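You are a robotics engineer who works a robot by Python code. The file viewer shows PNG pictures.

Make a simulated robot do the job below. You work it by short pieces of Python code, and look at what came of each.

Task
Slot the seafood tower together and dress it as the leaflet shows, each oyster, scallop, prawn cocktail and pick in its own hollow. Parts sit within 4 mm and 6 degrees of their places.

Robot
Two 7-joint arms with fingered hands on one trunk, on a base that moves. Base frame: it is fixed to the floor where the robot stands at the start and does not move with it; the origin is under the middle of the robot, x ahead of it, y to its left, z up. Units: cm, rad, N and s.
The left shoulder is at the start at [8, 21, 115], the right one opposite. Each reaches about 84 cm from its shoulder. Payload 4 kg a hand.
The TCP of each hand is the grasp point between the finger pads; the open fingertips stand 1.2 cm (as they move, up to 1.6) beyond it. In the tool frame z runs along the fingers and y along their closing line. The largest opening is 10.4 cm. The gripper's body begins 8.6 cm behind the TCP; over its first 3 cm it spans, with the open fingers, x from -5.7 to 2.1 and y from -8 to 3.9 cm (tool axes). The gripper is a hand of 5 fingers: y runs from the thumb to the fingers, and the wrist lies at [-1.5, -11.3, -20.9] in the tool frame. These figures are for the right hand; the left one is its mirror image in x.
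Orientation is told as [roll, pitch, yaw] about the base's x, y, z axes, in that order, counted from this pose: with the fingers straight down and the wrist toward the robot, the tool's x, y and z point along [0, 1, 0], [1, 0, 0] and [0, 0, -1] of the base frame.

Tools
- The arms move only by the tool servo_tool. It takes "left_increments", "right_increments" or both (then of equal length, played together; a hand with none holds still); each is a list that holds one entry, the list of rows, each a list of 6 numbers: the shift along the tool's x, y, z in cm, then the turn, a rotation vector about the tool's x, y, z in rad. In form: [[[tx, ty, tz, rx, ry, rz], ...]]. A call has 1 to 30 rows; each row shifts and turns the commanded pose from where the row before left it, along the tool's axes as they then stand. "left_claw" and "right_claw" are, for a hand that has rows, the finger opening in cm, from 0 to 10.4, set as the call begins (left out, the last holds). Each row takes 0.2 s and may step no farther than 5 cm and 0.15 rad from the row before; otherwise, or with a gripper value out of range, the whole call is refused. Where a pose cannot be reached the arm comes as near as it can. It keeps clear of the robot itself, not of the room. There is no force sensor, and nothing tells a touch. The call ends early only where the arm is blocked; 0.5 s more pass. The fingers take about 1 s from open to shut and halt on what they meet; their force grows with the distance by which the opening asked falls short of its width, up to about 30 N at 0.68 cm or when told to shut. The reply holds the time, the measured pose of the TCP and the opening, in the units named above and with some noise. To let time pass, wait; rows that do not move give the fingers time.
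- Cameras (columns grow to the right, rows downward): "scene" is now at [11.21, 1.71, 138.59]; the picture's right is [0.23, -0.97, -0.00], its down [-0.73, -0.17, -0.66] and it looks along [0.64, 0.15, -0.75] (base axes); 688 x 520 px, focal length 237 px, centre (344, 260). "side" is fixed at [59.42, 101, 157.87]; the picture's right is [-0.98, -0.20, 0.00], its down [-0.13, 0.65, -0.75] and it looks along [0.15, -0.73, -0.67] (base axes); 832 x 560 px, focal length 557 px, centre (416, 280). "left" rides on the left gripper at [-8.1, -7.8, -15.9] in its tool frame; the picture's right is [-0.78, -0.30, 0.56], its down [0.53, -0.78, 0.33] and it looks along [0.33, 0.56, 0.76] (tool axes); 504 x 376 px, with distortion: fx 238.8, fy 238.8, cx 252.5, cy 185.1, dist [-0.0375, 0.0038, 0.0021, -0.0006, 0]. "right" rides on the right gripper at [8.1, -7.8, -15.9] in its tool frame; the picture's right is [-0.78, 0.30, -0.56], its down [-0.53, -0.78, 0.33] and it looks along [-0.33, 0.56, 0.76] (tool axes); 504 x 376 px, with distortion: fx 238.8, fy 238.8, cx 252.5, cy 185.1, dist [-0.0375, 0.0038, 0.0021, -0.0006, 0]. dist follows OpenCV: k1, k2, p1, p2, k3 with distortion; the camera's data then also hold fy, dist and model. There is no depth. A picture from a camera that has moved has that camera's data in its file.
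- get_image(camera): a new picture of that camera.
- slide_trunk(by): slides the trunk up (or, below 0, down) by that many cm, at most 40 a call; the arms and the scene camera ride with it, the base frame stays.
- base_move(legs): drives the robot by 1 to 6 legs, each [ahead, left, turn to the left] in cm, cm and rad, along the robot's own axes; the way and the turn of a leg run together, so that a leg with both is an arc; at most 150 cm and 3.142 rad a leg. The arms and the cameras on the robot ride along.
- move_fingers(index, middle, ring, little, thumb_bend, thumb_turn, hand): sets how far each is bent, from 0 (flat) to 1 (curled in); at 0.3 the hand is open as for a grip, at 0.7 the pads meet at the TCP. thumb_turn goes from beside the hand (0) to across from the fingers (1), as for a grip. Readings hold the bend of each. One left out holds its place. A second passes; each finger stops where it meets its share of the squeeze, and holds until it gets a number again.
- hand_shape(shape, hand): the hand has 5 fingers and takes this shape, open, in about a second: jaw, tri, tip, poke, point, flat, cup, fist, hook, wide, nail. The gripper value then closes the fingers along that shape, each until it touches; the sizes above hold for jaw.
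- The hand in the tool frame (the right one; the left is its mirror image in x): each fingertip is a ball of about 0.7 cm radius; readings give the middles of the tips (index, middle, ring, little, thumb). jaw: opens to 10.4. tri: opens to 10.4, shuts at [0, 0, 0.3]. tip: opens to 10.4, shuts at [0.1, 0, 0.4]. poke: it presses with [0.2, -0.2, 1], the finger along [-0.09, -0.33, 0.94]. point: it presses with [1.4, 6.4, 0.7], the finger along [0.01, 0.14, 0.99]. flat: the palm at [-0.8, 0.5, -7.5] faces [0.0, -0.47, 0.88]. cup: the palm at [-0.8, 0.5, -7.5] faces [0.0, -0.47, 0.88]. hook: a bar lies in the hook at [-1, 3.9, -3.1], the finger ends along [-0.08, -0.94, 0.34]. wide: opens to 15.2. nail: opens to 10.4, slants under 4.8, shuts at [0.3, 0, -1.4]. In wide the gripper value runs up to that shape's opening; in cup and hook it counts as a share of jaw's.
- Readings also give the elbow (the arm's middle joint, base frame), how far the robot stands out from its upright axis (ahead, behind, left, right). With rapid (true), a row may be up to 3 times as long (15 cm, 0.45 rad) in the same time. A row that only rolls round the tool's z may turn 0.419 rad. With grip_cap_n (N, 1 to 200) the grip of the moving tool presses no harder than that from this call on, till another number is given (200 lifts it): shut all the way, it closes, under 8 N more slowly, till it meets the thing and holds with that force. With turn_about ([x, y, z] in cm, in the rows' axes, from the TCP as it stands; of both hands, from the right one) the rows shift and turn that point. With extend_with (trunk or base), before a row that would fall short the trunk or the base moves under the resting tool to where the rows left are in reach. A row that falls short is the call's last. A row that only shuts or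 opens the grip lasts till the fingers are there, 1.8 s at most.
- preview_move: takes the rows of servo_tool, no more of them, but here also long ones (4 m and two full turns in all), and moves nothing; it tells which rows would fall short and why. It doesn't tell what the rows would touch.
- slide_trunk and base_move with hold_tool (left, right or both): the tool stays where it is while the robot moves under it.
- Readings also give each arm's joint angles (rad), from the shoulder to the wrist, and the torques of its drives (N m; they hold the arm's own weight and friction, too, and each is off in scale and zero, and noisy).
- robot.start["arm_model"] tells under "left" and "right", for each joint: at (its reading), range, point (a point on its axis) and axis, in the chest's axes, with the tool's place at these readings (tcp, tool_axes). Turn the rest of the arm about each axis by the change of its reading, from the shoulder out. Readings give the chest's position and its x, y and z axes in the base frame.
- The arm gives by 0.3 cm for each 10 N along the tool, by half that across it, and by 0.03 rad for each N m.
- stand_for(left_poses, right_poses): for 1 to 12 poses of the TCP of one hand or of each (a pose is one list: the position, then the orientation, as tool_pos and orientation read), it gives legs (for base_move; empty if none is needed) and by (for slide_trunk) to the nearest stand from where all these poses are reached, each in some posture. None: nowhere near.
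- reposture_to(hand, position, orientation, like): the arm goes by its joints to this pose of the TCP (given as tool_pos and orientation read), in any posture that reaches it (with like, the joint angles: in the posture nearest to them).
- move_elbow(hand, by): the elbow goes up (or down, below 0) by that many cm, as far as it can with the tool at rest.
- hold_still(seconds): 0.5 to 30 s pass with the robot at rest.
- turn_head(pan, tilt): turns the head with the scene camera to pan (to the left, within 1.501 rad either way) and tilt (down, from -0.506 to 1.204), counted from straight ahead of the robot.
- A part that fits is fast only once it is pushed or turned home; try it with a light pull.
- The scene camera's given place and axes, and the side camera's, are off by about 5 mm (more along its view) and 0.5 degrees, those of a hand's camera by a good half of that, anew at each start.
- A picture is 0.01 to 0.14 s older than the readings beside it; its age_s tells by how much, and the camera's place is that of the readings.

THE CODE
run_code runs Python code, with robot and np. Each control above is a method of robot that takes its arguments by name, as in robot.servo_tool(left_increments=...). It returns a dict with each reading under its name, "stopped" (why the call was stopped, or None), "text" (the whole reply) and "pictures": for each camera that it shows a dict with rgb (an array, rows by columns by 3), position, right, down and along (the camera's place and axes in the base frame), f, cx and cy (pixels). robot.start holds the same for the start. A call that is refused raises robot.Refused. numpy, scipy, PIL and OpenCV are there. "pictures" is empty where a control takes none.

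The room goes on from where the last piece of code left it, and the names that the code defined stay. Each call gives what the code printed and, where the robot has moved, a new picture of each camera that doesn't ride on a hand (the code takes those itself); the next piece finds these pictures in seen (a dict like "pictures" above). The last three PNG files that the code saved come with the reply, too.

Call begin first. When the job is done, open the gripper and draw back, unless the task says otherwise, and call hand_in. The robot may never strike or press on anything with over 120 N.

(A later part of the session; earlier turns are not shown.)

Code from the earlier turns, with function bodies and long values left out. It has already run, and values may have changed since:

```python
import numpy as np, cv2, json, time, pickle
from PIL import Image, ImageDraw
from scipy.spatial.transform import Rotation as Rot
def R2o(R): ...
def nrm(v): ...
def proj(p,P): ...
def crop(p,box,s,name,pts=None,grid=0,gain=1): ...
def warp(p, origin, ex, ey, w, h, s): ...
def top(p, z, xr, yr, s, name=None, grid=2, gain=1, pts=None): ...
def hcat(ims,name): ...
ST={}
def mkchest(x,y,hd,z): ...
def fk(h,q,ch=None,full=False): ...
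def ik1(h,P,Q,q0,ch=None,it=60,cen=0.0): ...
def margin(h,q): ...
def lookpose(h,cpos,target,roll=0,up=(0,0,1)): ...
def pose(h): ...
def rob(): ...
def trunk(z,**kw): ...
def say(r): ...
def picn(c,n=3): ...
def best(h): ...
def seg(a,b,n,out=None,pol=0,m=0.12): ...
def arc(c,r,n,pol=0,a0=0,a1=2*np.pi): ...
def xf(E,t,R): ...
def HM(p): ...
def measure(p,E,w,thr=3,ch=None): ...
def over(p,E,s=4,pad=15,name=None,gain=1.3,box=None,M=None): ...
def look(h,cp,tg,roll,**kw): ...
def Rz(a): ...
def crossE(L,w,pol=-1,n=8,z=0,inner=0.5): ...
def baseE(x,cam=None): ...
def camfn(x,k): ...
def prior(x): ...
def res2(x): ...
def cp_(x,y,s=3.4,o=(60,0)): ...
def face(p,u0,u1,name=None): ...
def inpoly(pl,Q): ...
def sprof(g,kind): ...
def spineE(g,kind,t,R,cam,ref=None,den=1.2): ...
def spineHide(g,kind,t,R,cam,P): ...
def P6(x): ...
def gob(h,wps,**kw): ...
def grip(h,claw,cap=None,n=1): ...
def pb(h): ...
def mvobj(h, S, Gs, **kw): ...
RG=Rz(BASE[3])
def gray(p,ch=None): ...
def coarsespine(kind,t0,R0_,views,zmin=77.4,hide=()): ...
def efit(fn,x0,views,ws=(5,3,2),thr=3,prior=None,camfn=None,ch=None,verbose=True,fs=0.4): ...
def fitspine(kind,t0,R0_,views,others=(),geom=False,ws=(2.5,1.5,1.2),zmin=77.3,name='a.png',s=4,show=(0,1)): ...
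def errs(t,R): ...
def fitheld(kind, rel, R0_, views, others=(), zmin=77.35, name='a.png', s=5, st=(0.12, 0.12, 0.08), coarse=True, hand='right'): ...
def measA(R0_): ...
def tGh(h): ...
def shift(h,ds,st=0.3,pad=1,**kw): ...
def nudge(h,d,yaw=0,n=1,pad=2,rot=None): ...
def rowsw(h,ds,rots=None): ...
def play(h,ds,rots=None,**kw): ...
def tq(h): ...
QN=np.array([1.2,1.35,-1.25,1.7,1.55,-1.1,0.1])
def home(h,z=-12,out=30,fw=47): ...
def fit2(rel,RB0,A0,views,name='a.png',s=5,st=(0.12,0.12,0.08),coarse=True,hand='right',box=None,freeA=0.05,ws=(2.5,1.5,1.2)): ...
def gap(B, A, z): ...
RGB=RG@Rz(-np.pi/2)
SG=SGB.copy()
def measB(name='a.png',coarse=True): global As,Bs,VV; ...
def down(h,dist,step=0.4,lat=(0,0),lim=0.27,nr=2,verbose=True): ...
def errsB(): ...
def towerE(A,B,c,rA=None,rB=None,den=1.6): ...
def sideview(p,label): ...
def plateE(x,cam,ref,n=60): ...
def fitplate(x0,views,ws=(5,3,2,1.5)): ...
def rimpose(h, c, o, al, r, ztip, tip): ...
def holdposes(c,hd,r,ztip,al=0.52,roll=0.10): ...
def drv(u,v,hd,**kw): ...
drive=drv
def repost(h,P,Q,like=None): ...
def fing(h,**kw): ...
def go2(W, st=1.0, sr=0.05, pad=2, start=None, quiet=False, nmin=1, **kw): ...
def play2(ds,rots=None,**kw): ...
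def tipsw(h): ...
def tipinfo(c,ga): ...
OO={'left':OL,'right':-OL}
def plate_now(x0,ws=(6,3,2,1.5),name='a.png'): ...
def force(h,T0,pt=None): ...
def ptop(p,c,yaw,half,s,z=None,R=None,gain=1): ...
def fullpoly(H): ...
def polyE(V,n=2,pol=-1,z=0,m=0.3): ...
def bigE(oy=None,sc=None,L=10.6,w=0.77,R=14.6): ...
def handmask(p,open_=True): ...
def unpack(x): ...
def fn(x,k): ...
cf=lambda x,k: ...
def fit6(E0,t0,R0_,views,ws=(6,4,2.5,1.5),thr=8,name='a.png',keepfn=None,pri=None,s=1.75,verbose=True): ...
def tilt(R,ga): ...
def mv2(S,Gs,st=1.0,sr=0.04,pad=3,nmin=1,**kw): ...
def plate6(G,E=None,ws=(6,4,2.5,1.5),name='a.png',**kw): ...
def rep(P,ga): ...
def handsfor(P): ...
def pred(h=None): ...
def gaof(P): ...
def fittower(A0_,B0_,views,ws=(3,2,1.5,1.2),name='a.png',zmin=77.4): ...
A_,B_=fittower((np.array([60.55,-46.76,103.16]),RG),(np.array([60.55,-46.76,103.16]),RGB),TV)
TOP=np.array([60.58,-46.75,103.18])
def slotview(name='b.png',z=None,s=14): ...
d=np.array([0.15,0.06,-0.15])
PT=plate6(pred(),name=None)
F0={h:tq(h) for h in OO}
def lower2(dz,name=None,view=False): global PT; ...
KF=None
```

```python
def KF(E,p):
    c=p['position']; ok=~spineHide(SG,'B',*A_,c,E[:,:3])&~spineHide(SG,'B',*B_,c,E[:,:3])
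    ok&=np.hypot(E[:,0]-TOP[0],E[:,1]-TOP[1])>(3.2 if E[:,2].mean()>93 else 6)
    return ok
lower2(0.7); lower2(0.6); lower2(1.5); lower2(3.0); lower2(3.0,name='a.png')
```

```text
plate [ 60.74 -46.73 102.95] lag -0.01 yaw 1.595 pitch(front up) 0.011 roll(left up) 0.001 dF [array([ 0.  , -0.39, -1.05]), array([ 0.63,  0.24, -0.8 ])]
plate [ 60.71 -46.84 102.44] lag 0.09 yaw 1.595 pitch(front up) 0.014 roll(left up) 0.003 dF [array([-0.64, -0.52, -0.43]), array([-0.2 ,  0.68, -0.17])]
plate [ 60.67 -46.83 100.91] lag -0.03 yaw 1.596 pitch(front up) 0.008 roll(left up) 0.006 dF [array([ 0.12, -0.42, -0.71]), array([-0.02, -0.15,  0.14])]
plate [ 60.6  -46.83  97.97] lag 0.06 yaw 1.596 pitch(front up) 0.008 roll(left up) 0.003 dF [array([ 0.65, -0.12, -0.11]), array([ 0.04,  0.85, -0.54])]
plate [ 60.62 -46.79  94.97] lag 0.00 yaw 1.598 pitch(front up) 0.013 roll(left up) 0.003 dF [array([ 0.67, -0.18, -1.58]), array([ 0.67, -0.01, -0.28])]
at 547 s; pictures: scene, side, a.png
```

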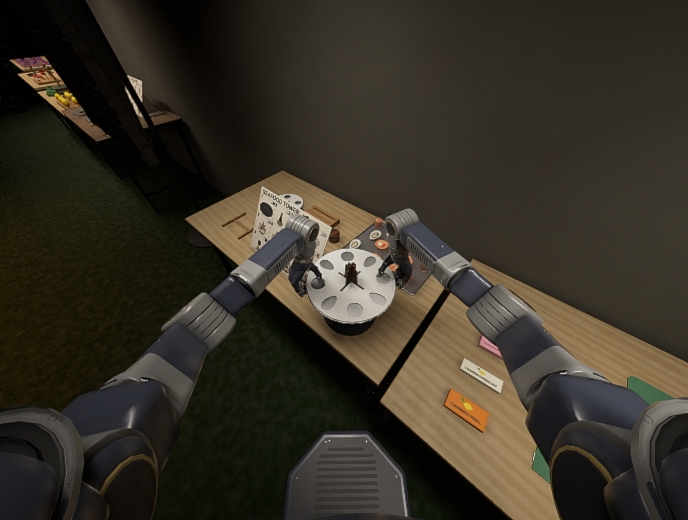

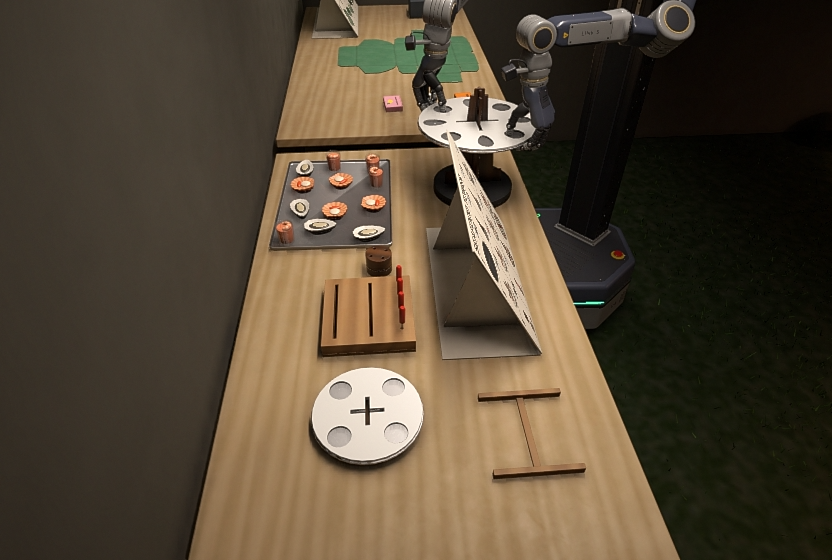

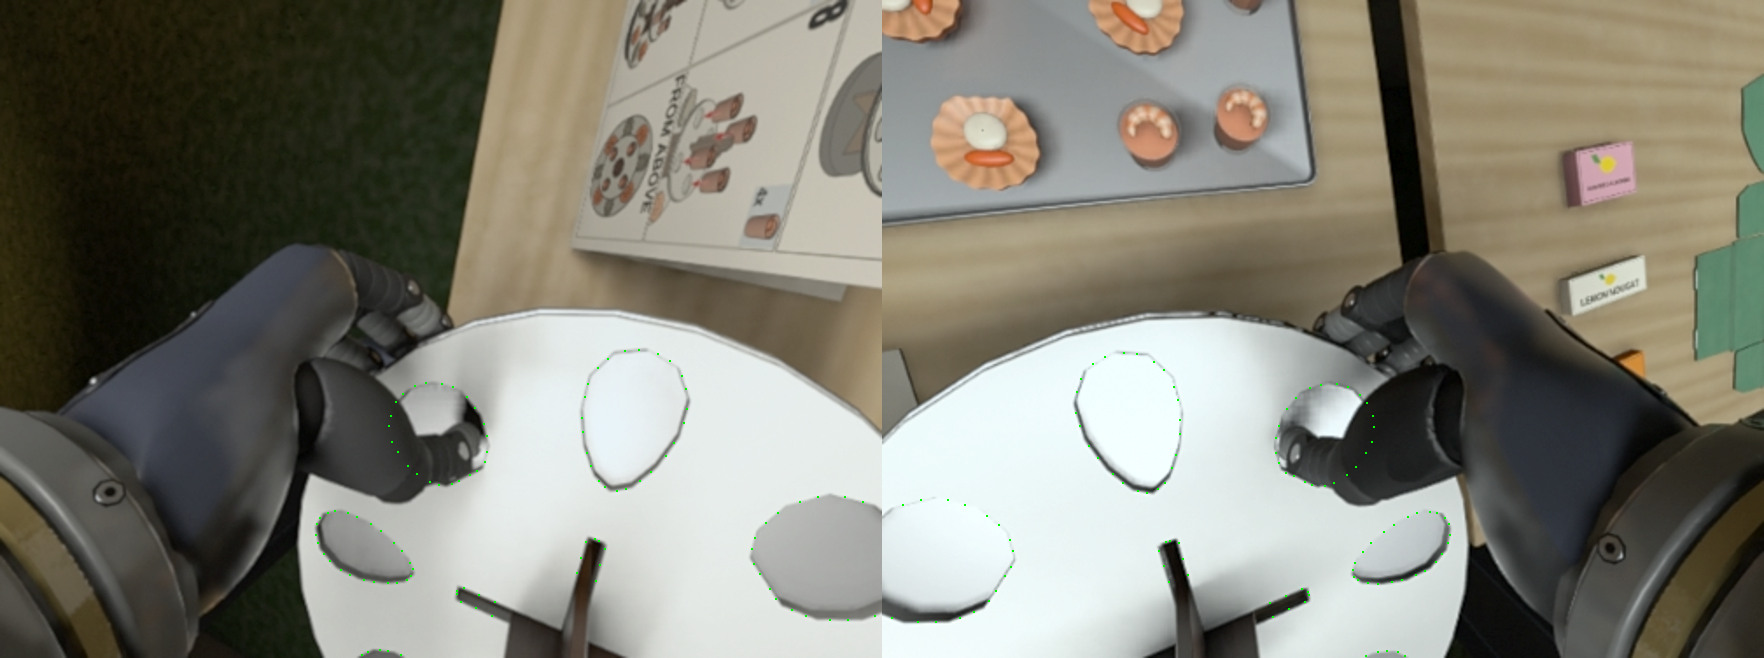

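```python
lower2(2.1); lower2(0.6); lower2(0.6); lower2(2.5); lower2(3.0,name='a.png')
```

```text
plate [ 60.63 -46.78  92.85] lag -0.02 yaw 1.598 pitch(front up) 0.013 roll(left up) 0.004 dF [array([ 0.66, -0.07, -1.53]), array([ 0.4 , -0.  ,  0.06])]
plate [ 60.67 -46.73  92.22] lag -0.04 yaw 1.596 pitch(front up) 0.013 roll(left up) 0.005 dF [array([ 0.62, -0.1 , -0.82]), array([-0.38, -0.37,  0.7 ])]
plate [ 60.63 -46.75  91.58] lag -0.03 yaw 1.599 pitch(front up) 0.013 roll(left up) 0.002 dF [array([ 0.47, -0.11, -0.64]), array([ 0.32, -0.1 ,  0.07])]
plate [ 60.6  -46.87  89.14] lag 0.06 yaw 1.598 pitch(front up) 0.016 roll(left up) 0.004 dF [array([ 0.62, -0.04, -1.18]), array([0.1 , 0.33, 0.21])]
plate [ 60.63 -46.82  86.13] lag -0.01 yaw 1.595 pitch(front up) 0.017 roll(left up) 0.000 dF [array([ 0.4 ,  0.17, -1.2 ]), array([ 0.16,  0.4 , -0.9 ])]
at 552 s; pictures: scene, side, a.png
```

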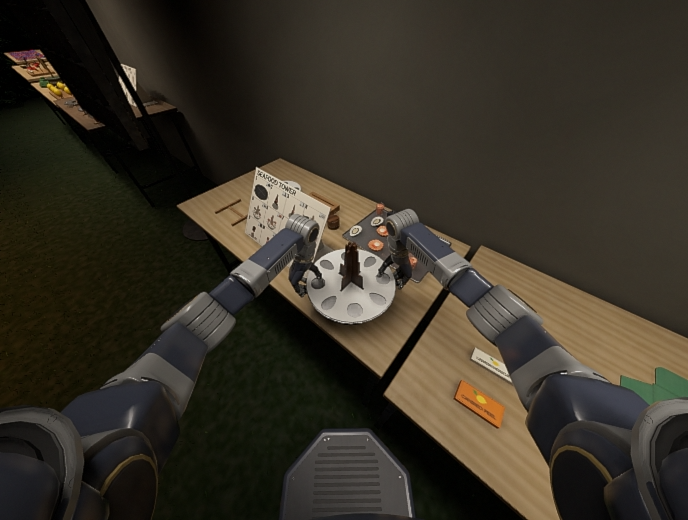

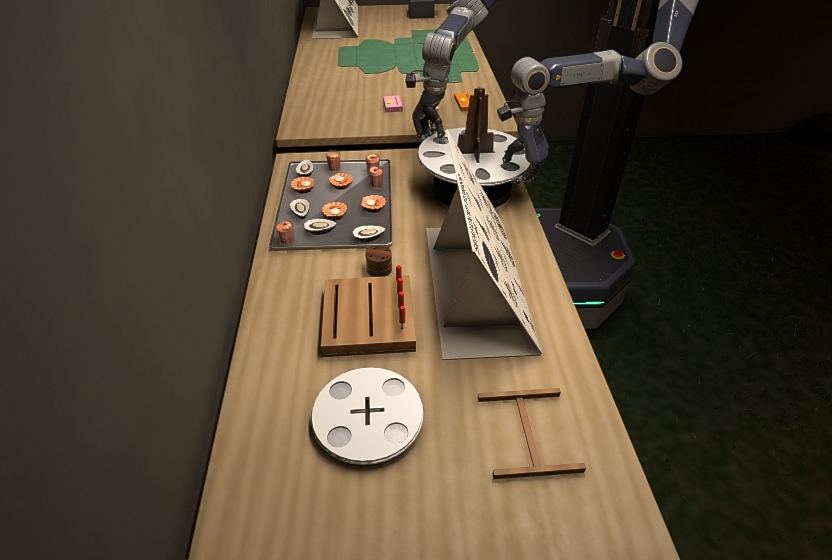

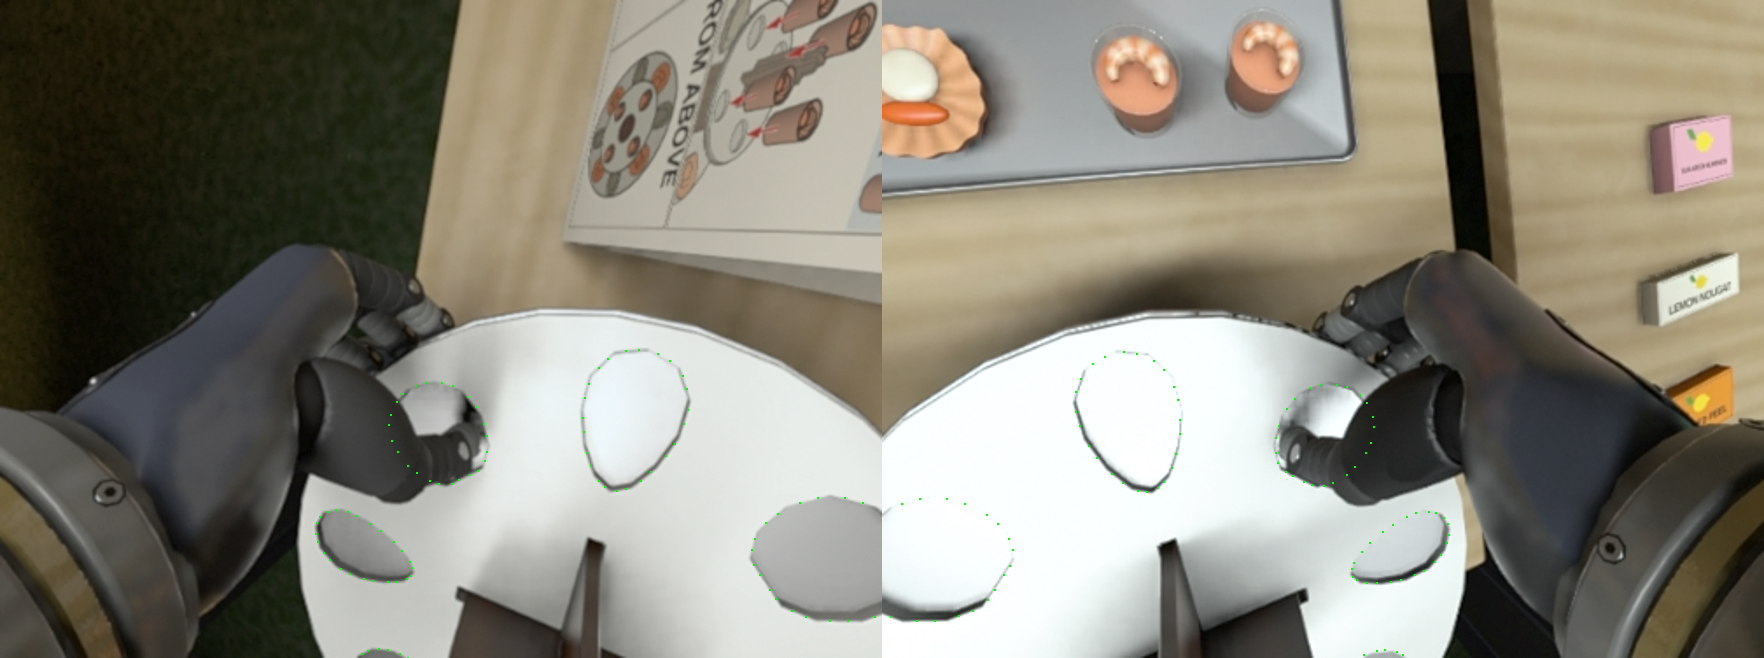

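```python
lower2(2.0); lower2(1.0); lower2(0.5); lower2(0.4); lower2(0.3,name='a.png')
rep(PT,gaof(PT))
```

```text
plate [ 60.62 -46.84  84.14] lag 0.01 yaw 1.594 pitch(front up) 0.014 roll(left up) 0.000 dF [array([ 0.59, -0.04, -1.37]), array([ 0.28,  0.07, -0.87])]
plate [ 60.64 -46.77  83.08] lag -0.06 yaw 1.598 pitch(front up) 0.014 roll(left up) 0.002 dF [array([-0.12,  0.11, -1.09]), array([ 0.69, -0.24, -0.31])]
plate [ 60.66 -46.84  82.62] lag 0.05 yaw 1.597 pitch(front up) 0.022 roll(left up) 0.003 dF [array([ 0.35, -0.32, -1.24]), array([-0.  ,  0.35, -0.27])]
plate [ 60.61 -46.78  82.17] lag -0.05 yaw 1.597 pitch(front up) 0.006 roll(left up) 0.001 dF [array([ 0.46,  0.29, -0.9 ]), array([ 0.83,  0.2 , -0.8 ])]
plate [ 60.61 -46.73  82.14] lag 0.26 yaw 1.598 pitch(front up) -0.001 roll(left up) -0.001 dF [array([-0.2 ,  0.2 , -3.31]), array([ 0.59,  0.15, -4.58])]
pitch(front up) -0.001 roll(left up) -0.001
  left r [13.68 13.84 13.98 16.52 10.12] fw [ 2.01 -0.17 -2.04 -3.3   0.92] dz [-2.02 -2.39 -1.92 -1.78 -0.01] bend [0.6, 0.56, 0.58, 0.45, 0.6] F [ 1.88 -1.22  3.58]
  right r [13.98 13.19 13.91 16.23  9.96] fw [ 1.89  0.28 -1.48 -3.14  1.15] dz [-2.99 -2.96 -1.89 -1.92  0.03] bend [0.5, 0.52, 0.59, 0.44, 0.59] F [0.55 2.58 7.48]
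at 556 s; pictures: scene, side, a.png
```

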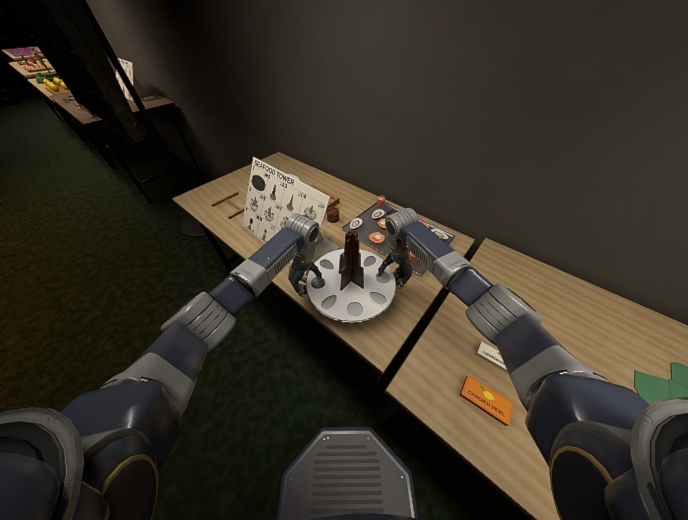

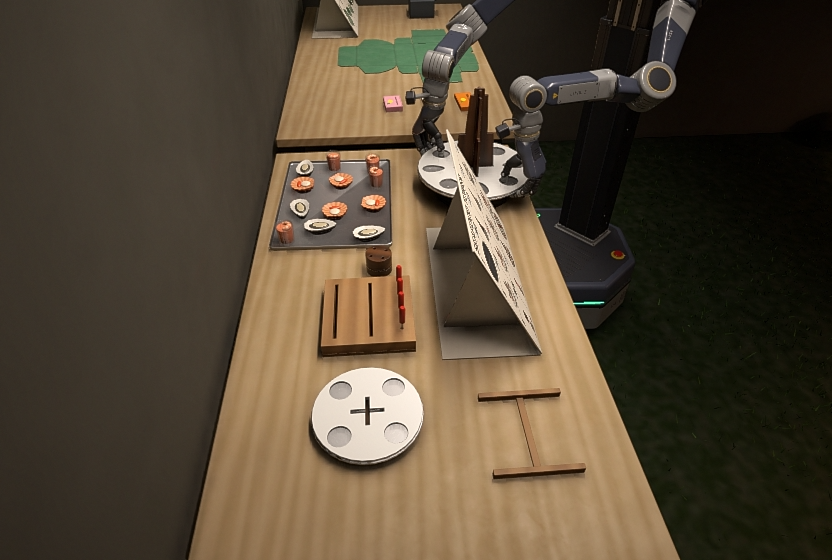

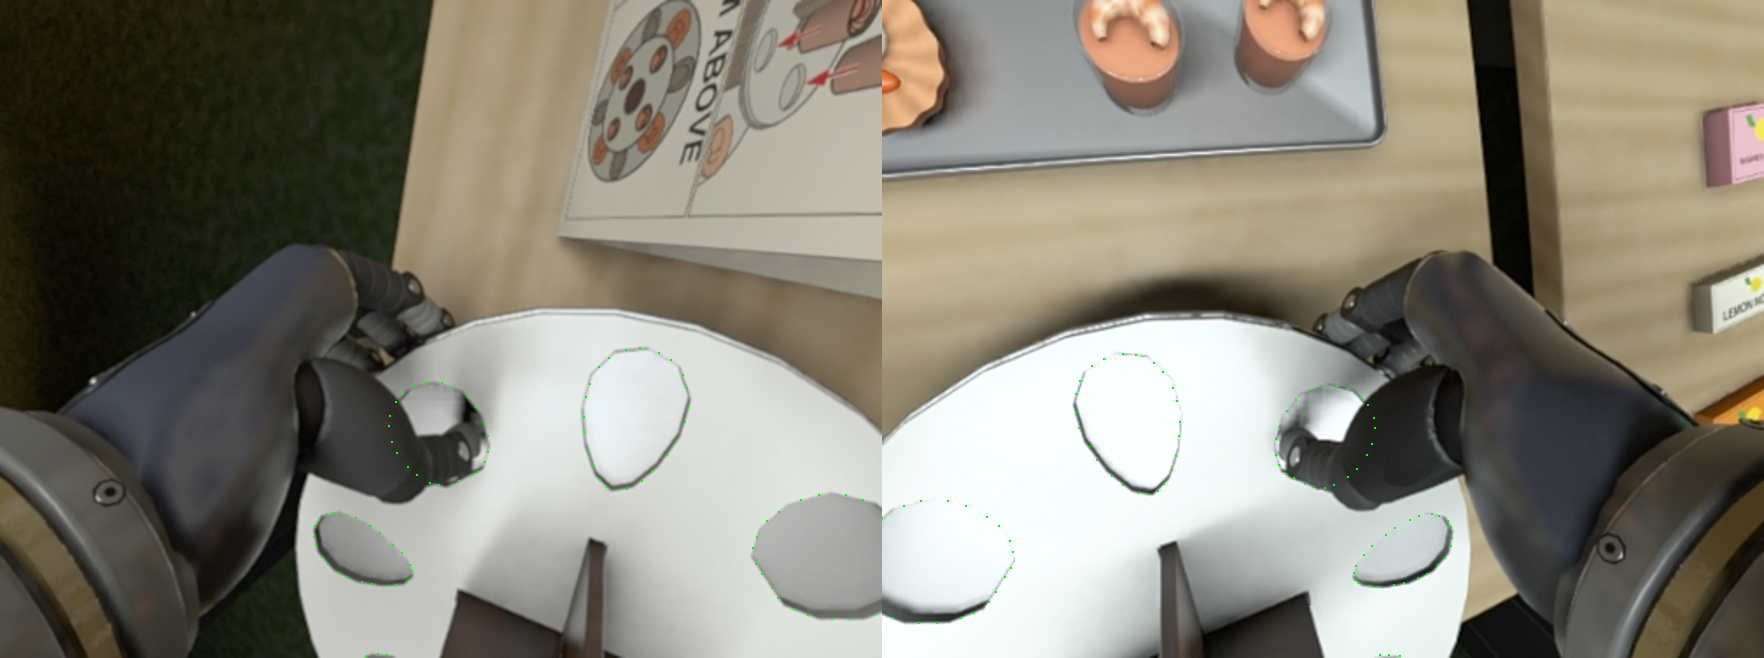

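```python
say(robot.move_fingers(hand='left',thumb_bend=0.38)); say(robot.move_fingers(hand='right',thumb_bend=0.38))
ga=gaof(PT); OL=np.array([-np.sin(ga),np.cos(ga),0]); OO={'left':OL,'right':-OL}
play2({h:[list(OO[h]*0.1+[0,0,-0.25])]*3+[list(OO[h]*0.5)]*7+[[0,0,0]]*2 for h in OO})
PT=plate6(PT,keepfn=KF); rep(PT,ga)
```

```text
fit n [59, 55] mad [0.21 0.24]
pose [ 60.58 -46.67  82.12] rot [-0.0011, 0.0016, 1.5996] cam [0.81 0.84]
pitch(front up) -0.000 roll(left up) -0.002
  left r [17.26 17.46 17.59 20.08 11.19] fw [ 1.99 -0.22 -2.14 -3.36  0.44] dz [-2.77 -3.12 -2.58 -2.51  0.67] bend [0.6, 0.56, 0.58, 0.45, 0.39] F [0.2  0.37 1.52]
  right r [17.7  16.99 17.65 20.01 11.34] fw [ 1.73  0.09 -1.74 -3.33  0.51] dz [-3.78 -3.75 -2.66 -2.7   0.76] bend [0.49, 0.52, 0.59, 0.44, 0.4] F [2.19 0.69 7.48]
at 561 s; pictures: scene, side, a.png
```

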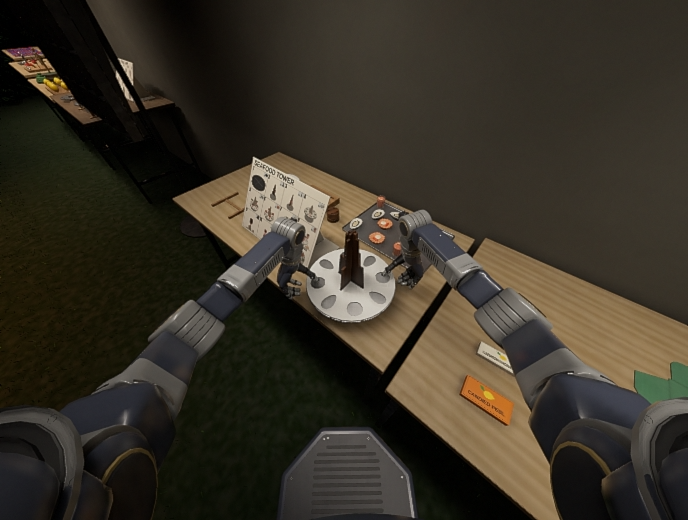

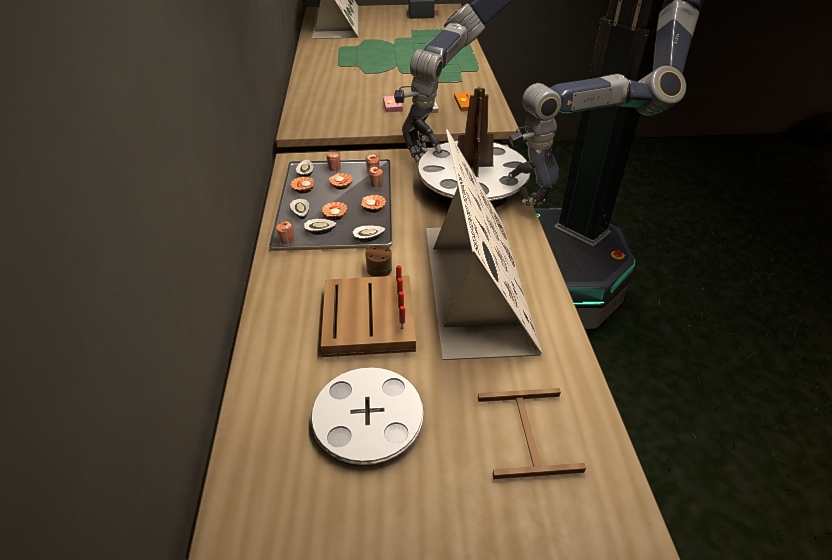

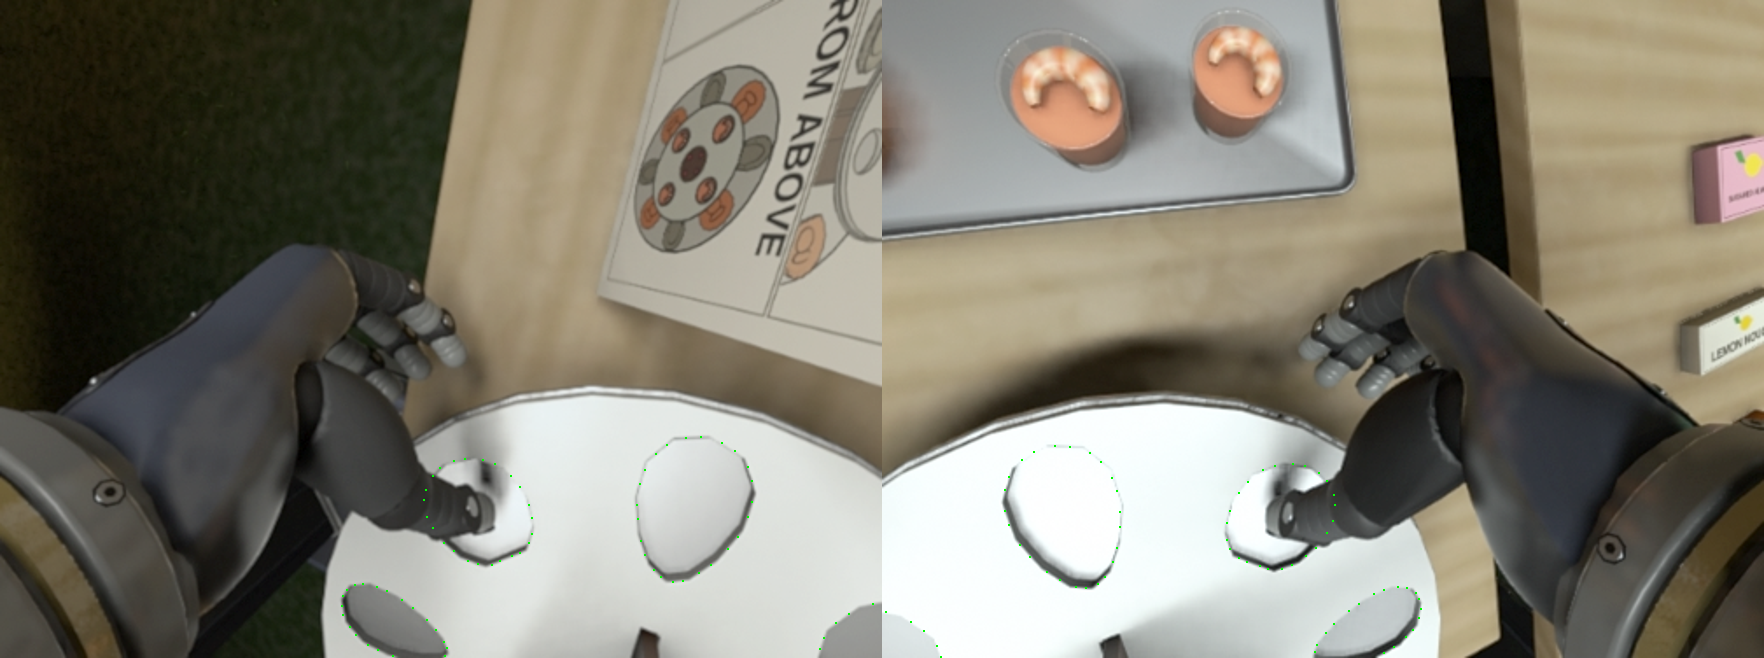

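```python
BT=(PT[0].copy(),PT[1].copy())
pL=picn('left',6)
def leaf(p,v0,v1,s0,s1,s,name=None,gain=1.2):
    up=nrm([15,0,26]); o=np.array([55.2,0,75.5])
    a=warp(p,o+[0,v0,0]+up*s1,[0,-1,0],-up,v0-v1,s1-s0,s); a=(255*(a/255.)**(1/gain)).astype(np.uint8); im=Image.fromarray(a)
    if name: im.save(name)
    return im
leaf(pL,-17,-31,-1,13,85,'a.png')
trunk(rob()[3]+24)
```

```text
robot [ 16.11 -83.92   0.73 145.59]
at 564 s; pictures: scene, side, a.png
```

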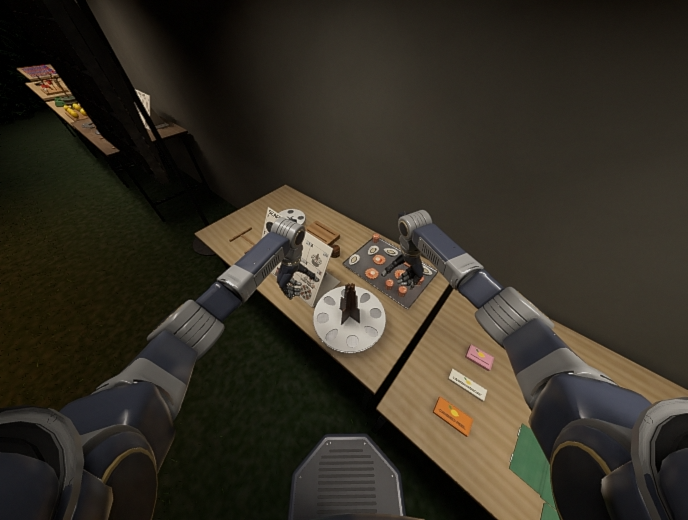

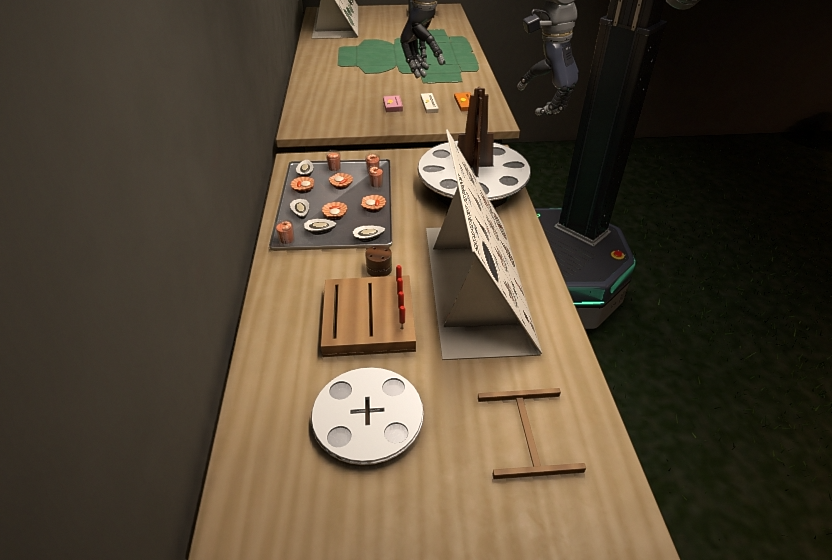

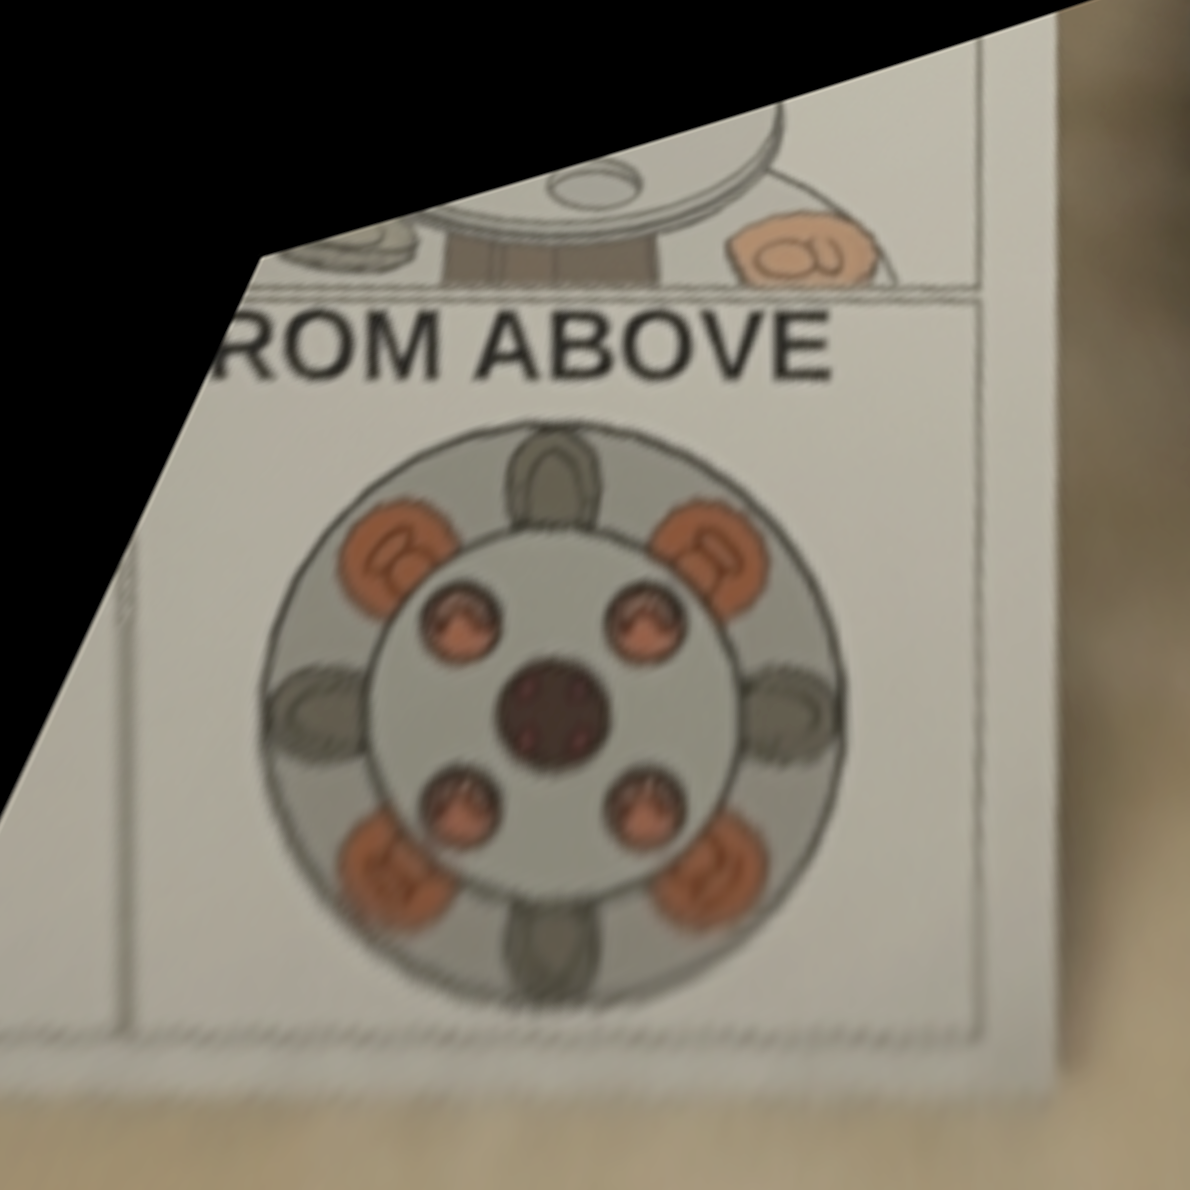

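```python
for h in OO: say(robot.hand_shape(shape='jaw',hand=h))
play2({h:[[0,0,2]]*4+[[0,0,0]] for h in OO})
drive(2,-90,0.73)
home('left'); home('right')
drive(2,-60,0.0)
drive(22,-36,0.0)
```

```text
robot [  1.42 -90.12   0.73 145.4 ]
left pos [ 16.63 -36.51 133.41] ori [-0.102, -0.201, 0.431] open 10.34 err [-0.06 -0.01  0.01] 0.006 q [ 1.45  1.34 -1.15  1.93  1.49 -1.19  0.13] elb [-24.67 -46.57 137.7 ] t 573
right pos [ 56.63 -81.19 133.32] ori [0.101, -0.197, 1.024] open 10.26 err [0.04 0.08 0.  ] 0.003 q [ 1.45  1.34 -1.15  1.91  1.49 -1.19  0.12] elb [  41.98 -121.25  137.73] t 576
robot [  1.74 -60.46   0.01 145.4 ]
robot [ 21.91 -36.14  -0.   145.33]
at 583 s; pictures: scene, side
```

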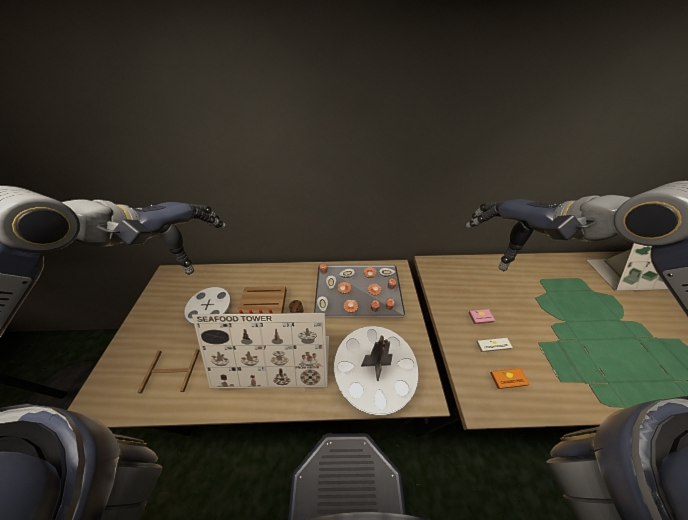

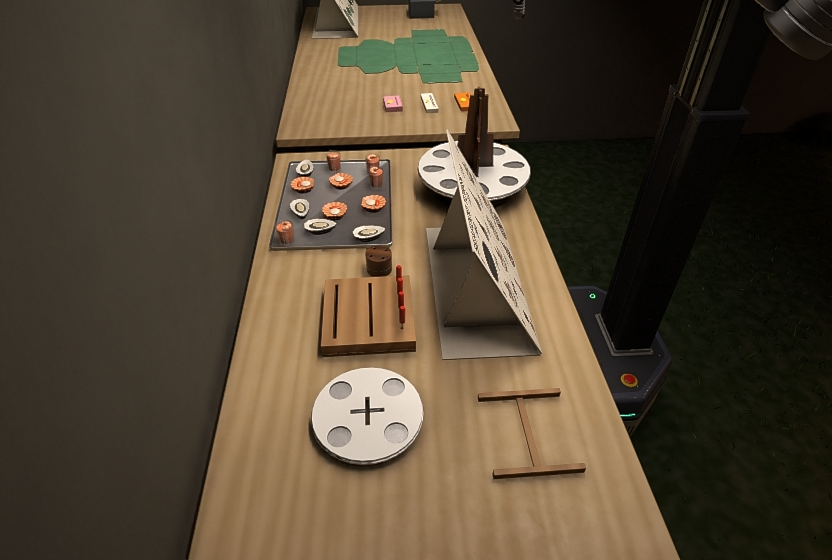

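```python
code='''
def lin(a,b,n,r0,r1=None):
    t=np.linspace(0,1,n)[:,None]; r=r0+((r0 if r1 is None else r1)-r0)*t
    return np.c_[np.array(a,float)+(np.array(b,float)-np.array(a,float))*t,r]
def handS(h,w=6.0,fingers=True):
    y=w/2+0.7; S=[lin([-1.5,-11.3,-20.9],[-1.5,-5,-13.5],4,4.6,3.6)]
    for x in(0.4,-1.7,-3.8): S.append(lin([x,-3.5,-12],[x,2.2,-8.0],4,1.9,1.7))
    if fingers:
        for x,z in((0.7,0.3),(-1.1,0.4),(-2.8,0),(-4.4,-1.5)):
            S.append(lin([x,2.6,-7.5],[x,max(y+1.2,4.0),-3.6+min(z,0)],4,1.0)); S.append(lin([x,max(y+1.2,4.0),-3.6+min(z,0)],[x,y,z],4,0.95,0.75))
        S.append(lin([0.5,-5.5,-10],[0,-max(y+1.2,3.8),-3.5],4,2.0,1.1)); S.append(lin([0,-max(y+1.2,3.8),-3.5],[0,-y,0.25],4,1.0,0.75))
    S.append(np.array([[8.4,-8.4,-16.7,2.6]])); S.append(lin([8.4,-8.4,-17.5],[1.5,-8,-16.5],4,1.3))
    S=np.vstack(S)
    if h=='left': S[:,0]*=-1
    return S
def armS(h,q,ch=None,w=6.0):
    P,Q,pts,axs=fk(h,q,ch,True); H=handS(h,w); H[:,:3]=H[:,:3]@Q.T+P
    return np.vstack([lin(pts[1],pts[3],5,7,6.8),lin(pts[3],pts[5],9,6.2,5.0)]),H
def dbox(P,lo,hi):
    d=np.maximum(np.array(lo)-P,P-np.array(hi)); return np.linalg.norm(np.maximum(d,0),axis=1)+np.minimum(d.max(1),0)
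def dcyl(P,c,r,z0,z1):
    a=np.hypot(P[:,0]-c[0],P[:,1]-c[1])-r; b=np.maximum(z0-P[:,2],P[:,2]-z1); return np.hypot(np.maximum(a,0),np.maximum(b,0))+np.minimum(np.maximum(a,b),0)
def dspine(P):
    p=(P-np.r_[TOP[:2],0])@RG; o=[]
    for hw,z0,z1 in((5.25,77,85.5),(4.85,85.5,88.5),(4.6,88.5,91.3),(2.83,91.3,96.5),(2.5,96.5,101.6),(1.2,101.6,103.2)):
        o+=[dbox(p,[-hw,-.3,z0],[hw,.3,z1]),dbox(p,[-.3,-hw,z0],[.3,hw,z1])]
    return np.min(o,0)
def dleaf(P):
    up=nrm([15,0,26]); n=np.array([-up[2],0,up[0]]); p=P-[55.2,0,75.5]
    a=dbox(np.c_[p@up,P[:,1],p@n],[0,-29.9,-0.4],[30.1,12.1,0.1])
    g=dbox(P,[55,-29.9,74.9],[74.6,12.1,75.6])
    k=np.maximum(dbox(P,[55,-26,75],[73,8,96]),p@n)
    return np.minimum(np.minimum(a,g),k)
OBS={'spine':dspine,'leaf':dleaf,'wall':lambda P:WALL-P[:,0],'table':lambda P:dbox(P,[45,-200,70],[114.3,60,74.87]),
     'big':lambda P:dcyl(P,TOP,14.6,80.9,82.13),'rack':lambda P:np.minimum(dbox(P,[79.6,-8.8,74],[98.5,10.1,77.6]),dbox(P,[81.3,-6.3,74],[82.6,7,83.5]))}
WALL=116.
def clear(h,q,ch=None,w=6.0,skip=(),obs=None):
    A,H=armS(h,q,ch,w); S=np.vstack([A,H]); o={}
    for k,f in (OBS if obs is None else obs).items():
        if k not in skip: o[k]=float((f(S[:,:3])-S[:,3]).min())
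    return o
def cl(o,n=3): return ' '.join('%s %.1f'%(k,v) for k,v in sorted(o.items(),key=lambda a:a[1])[:n])
'''
open('/workdir/c.py','w').write(code); exec(code)
P,Q,pts,axs=fk('right',np.array(ST['right_joint angles']),None,True); print(pts,(pts[5]-P)@Q,(pts[6]-P)@Q,axs[6]@Q); print(QN)
for cp,tg in [([92,-55,108],[97,-52,76]),([92,-35,108],[97,-37,76])]:
  for roll in(-1.5,-1,-.5,0,.5,1):
    P,Q=lookpose('right',np.array(cp,float),np.array(tg,float),roll,up=(1,0,0))
    for zc in(135,):
        ch=mkchest(22,-36,0,zc); q,e=ik1('right',P,Q,QN,ch,cen=0.3); print(cp,roll,'P',P,np.round(R2o(Q),2),'e %.2f m %.2f'%(e,margin('right',q)),q,cl(clear('right',q,ch)))
```

```text
[[ 29.53 -57.03 152.37]
 [ 29.55 -57.02 145.37]
 [ 30.62 -65.73 143.32]
 [ 31.3  -86.06 137.74]
 [ 38.35 -80.95 142.24]
 [ 55.13 -73.92 151.47]
 [ 59.98 -71.86 146.87]] [ -1.5  -11.34 -20.93] [ -1.5   -7.14 -15.34] [-0.   0.6  0.8]
[ 1.2   1.35 -1.25  1.7   1.55 -1.1   0.1 ]
[92, -55, 108] -1.5 P [ 94.47 -56.73  88.76] [0.3  0.44 1.07] e 16.26 m 0.00 [ 0.09  1.22 -1.13  0.03  1.44 -1.14 -1.08] big 14.4 table 14.5 spine 16.8
[92, -55, 108] -1 P [ 92.86 -56.05  88.57] [0.4  0.41 0.62] e 12.56 m 0.00 [ 0.14  1.19 -1.07  0.03  1.5  -1.07 -0.68] big 13.3 table 13.8 spine 17.2
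[92, -55, 108] -0.5 P [ 91.76 -54.68  88.53] [0.49 0.42 0.17] e 7.65 m 0.00 [ 0.16  1.15 -1.03  0.03  1.53 -0.97 -0.26] table 12.3 big 13.0 spine 16.5
[92, -55, 108] 0 P [ 91.44 -52.95  88.64] [ 0.57  0.47 -0.29] e 2.52 m 0.00 [ 0.14  1.12 -1.03  0.03  1.54 -0.84  0.21] table 10.7 big 14.1 spine 15.0
[92, -55, 108] 0.5 P [ 91.98 -51.3   88.88] [ 0.62  0.55 -0.76] e 0.00 m 0.29 [ 0.23  1.03 -1.16  0.32  1.29 -0.71  1.04] table 9.9 spine 13.5 big 16.2
[92, -55, 108] 1 P [ 93.24 -50.12  89.19] [ 0.62  0.64 -1.25] e 0.00 m 0.45 [ 0.19  0.96 -1.02  0.48  0.74 -0.76  1.92] table 10.1 spine 10.2 big 14.9
[92, -35, 108] -1.5 P [ 94.47 -39.7   89.26] [0.21 0.57 1.03] e 17.42 m 0.00 [-0.2   1.24 -1.18  0.03  1.36 -1.07 -0.74] leaf 12.0 big 13.3 spine 13.7
[92, -35, 108] -1 P [ 92.87 -39.05  88.97] [0.25 0.49 0.56] e 12.57 m 0.00 [-0.17  1.21 -1.15  0.03  1.41 -0.98 -0.32] big 12.5 spine 12.8 leaf 13.7
[92, -35, 108] -0.5 P [ 91.77 -37.7   88.72] [0.32 0.44 0.09] e 7.32 m 0.00 [-0.17  1.18 -1.15  0.03  1.41 -0.86  0.15] spine 11.4 table 12.7 big 13.2
[92, -35, 108] 0 P [ 91.45 -35.98  88.56] [ 0.41  0.42 -0.36] e 2.90 m 0.00 [-0.21  1.14 -1.14  0.03  1.29 -0.73  0.73] spine 9.7 table 11.2 big 15.5
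[92, -35, 108] 0.5 P [ 91.99 -34.31  88.54] [ 0.5   0.44 -0.82] e 0.75 m 0.00 [-0.3   1.12 -1.07  0.03  0.95 -0.67  1.48] spine 8.3 table 10.3 leaf 11.6
[92, -35, 108] 1 P [ 93.25 -33.1   88.66] [ 0.57  0.49 -1.28] e 1.83 m 0.00 [-0.4   1.11 -0.87  0.03  0.45 -0.73  2.27] leaf 7.8 spine 7.9 table 10.5
at 583 s; pictures: none, as the robot has not moved
```

```python
print(ST['stands out'])
drive(32,-35,0.0); trunk(134)
def pathchk(h,wps,ch=None,q0=None,start=None,w=6.0,skip=(),st=3.0,verbose=True,cen=0.0):
    p,R=pose(h) if start is None else start; q=np.array(ST[h+'_joint angles']) if q0 is None else q0; worst={}; em=0; mm=9
    for P,Q in wps:
        P=np.array(P,float); rv=Rot.from_matrix(R.T@Q).as_rotvec(); n=int(max(1,np.ceil(np.linalg.norm(P-p)/st),np.ceil(np.linalg.norm(rv)/0.15)))
        for i in range(1,n+1):
            q,e=ik1(h,p+(P-p)*i/n,R@Rot.from_rotvec(rv*i/n).as_matrix(),q,ch,it=25,cen=cen); em=max(em,e); mm=min(mm,margin(h,q))
            for k,v in clear(h,q,ch,w,skip).items(): worst[k]=min(worst.get(k,99),v)
        p,R=P,Q
    if verbose: print('path err %.2f margin %.2f'%(em,mm),cl(worst,4),'q',q)
    return em,mm,worst,q
L1=lookpose('right',np.array([91,-55,108.]),np.array([96,-52,76.]),0.3,up=(1,0,0))
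L2=lookpose('right',np.array([91,-36,108.]),np.array([96,-37,76.]),0.3,up=(1,0,0))
pathchk('right',[(L1[0]+[-5,-5,25],L1[1]),L1,L2])
```

```text
[54.8, 27.0, 56.7, 56.9]
robot [ 32.2  -34.77  -0.   145.33]
robot [ 31.75 -34.87  -0.   134.09]
path err 0.00 margin 0.47 table 9.9 spine 10.3 leaf 14.1 big 14.4 q [ 0.28  0.96 -1.52  0.99  0.8  -0.87  1.77]
at 587 s; pictures: scene, side
```

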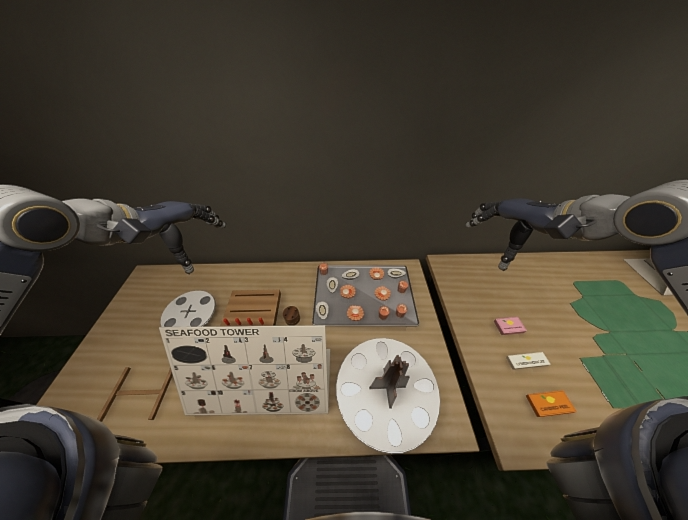

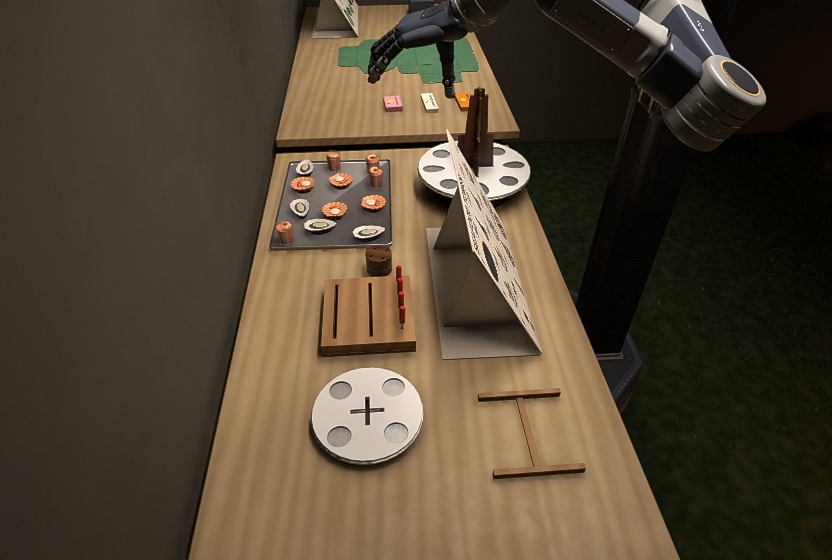

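```python
gob('right',[(L1[0]+[-5,-5,25],L1[1]),L1],pad=2,claw=3.0); T1=picn('right',4)
gob('right',[L2],pad=2); T2=picn('right',4)
L3=lookpose('right',np.array([99,-46,106.]),np.array([102,-42,76.]),0.5,up=(1,0,0)); pathchk('right',[L3])
gob('right',[L3],pad=2); T3=picn('right',4)
hcat([crop(p,None,1.75,None) for p in (T1,T2)],'a.png')
hcat([top(p,77,(81,115),(-68,-21),19,None,grid=5) for p in (T1,T2)],'b.png')
crop(T3,None,3,'c.png')
```

```text
right pos [ 90.82 -51.89  88.95] ori [0.608, 0.515, -0.572] open 3.17 err [0.15 0.03 0.18] 0.003 q [ 0.76  0.91 -1.5   1.05  1.11 -0.81  1.18] elb [ 54.97 -73.63 115.37] t 592
right pos [ 90.68 -35.25  88.21] ori [0.494, 0.45, -0.622] open 3.17 err [ 0.    0.08 -0.33] 0.005 q [ 0.28  0.94 -1.49  0.99  0.77 -0.87  1.76] elb [ 61.89 -64.31 116.12] t 594
path err 0.00 margin 0.51 table 8.0 spine 10.8 wall 13.8 leaf 16.4 q [ 0.21  0.97 -1.28  0.55  1.17 -0.73  1.39]
right pos [ 97.66 -41.75  87.11] ori [0.609, 0.612, -0.763] open 3.17 err [-0.24 -0.19  0.04] 0.005 q [ 0.25  0.96 -1.3   0.62  1.12 -0.74  1.45] elb [ 62.18 -63.56 116.53] t 596
at 596 s; pictures: scene, side, a.png, b.png, c.png
```

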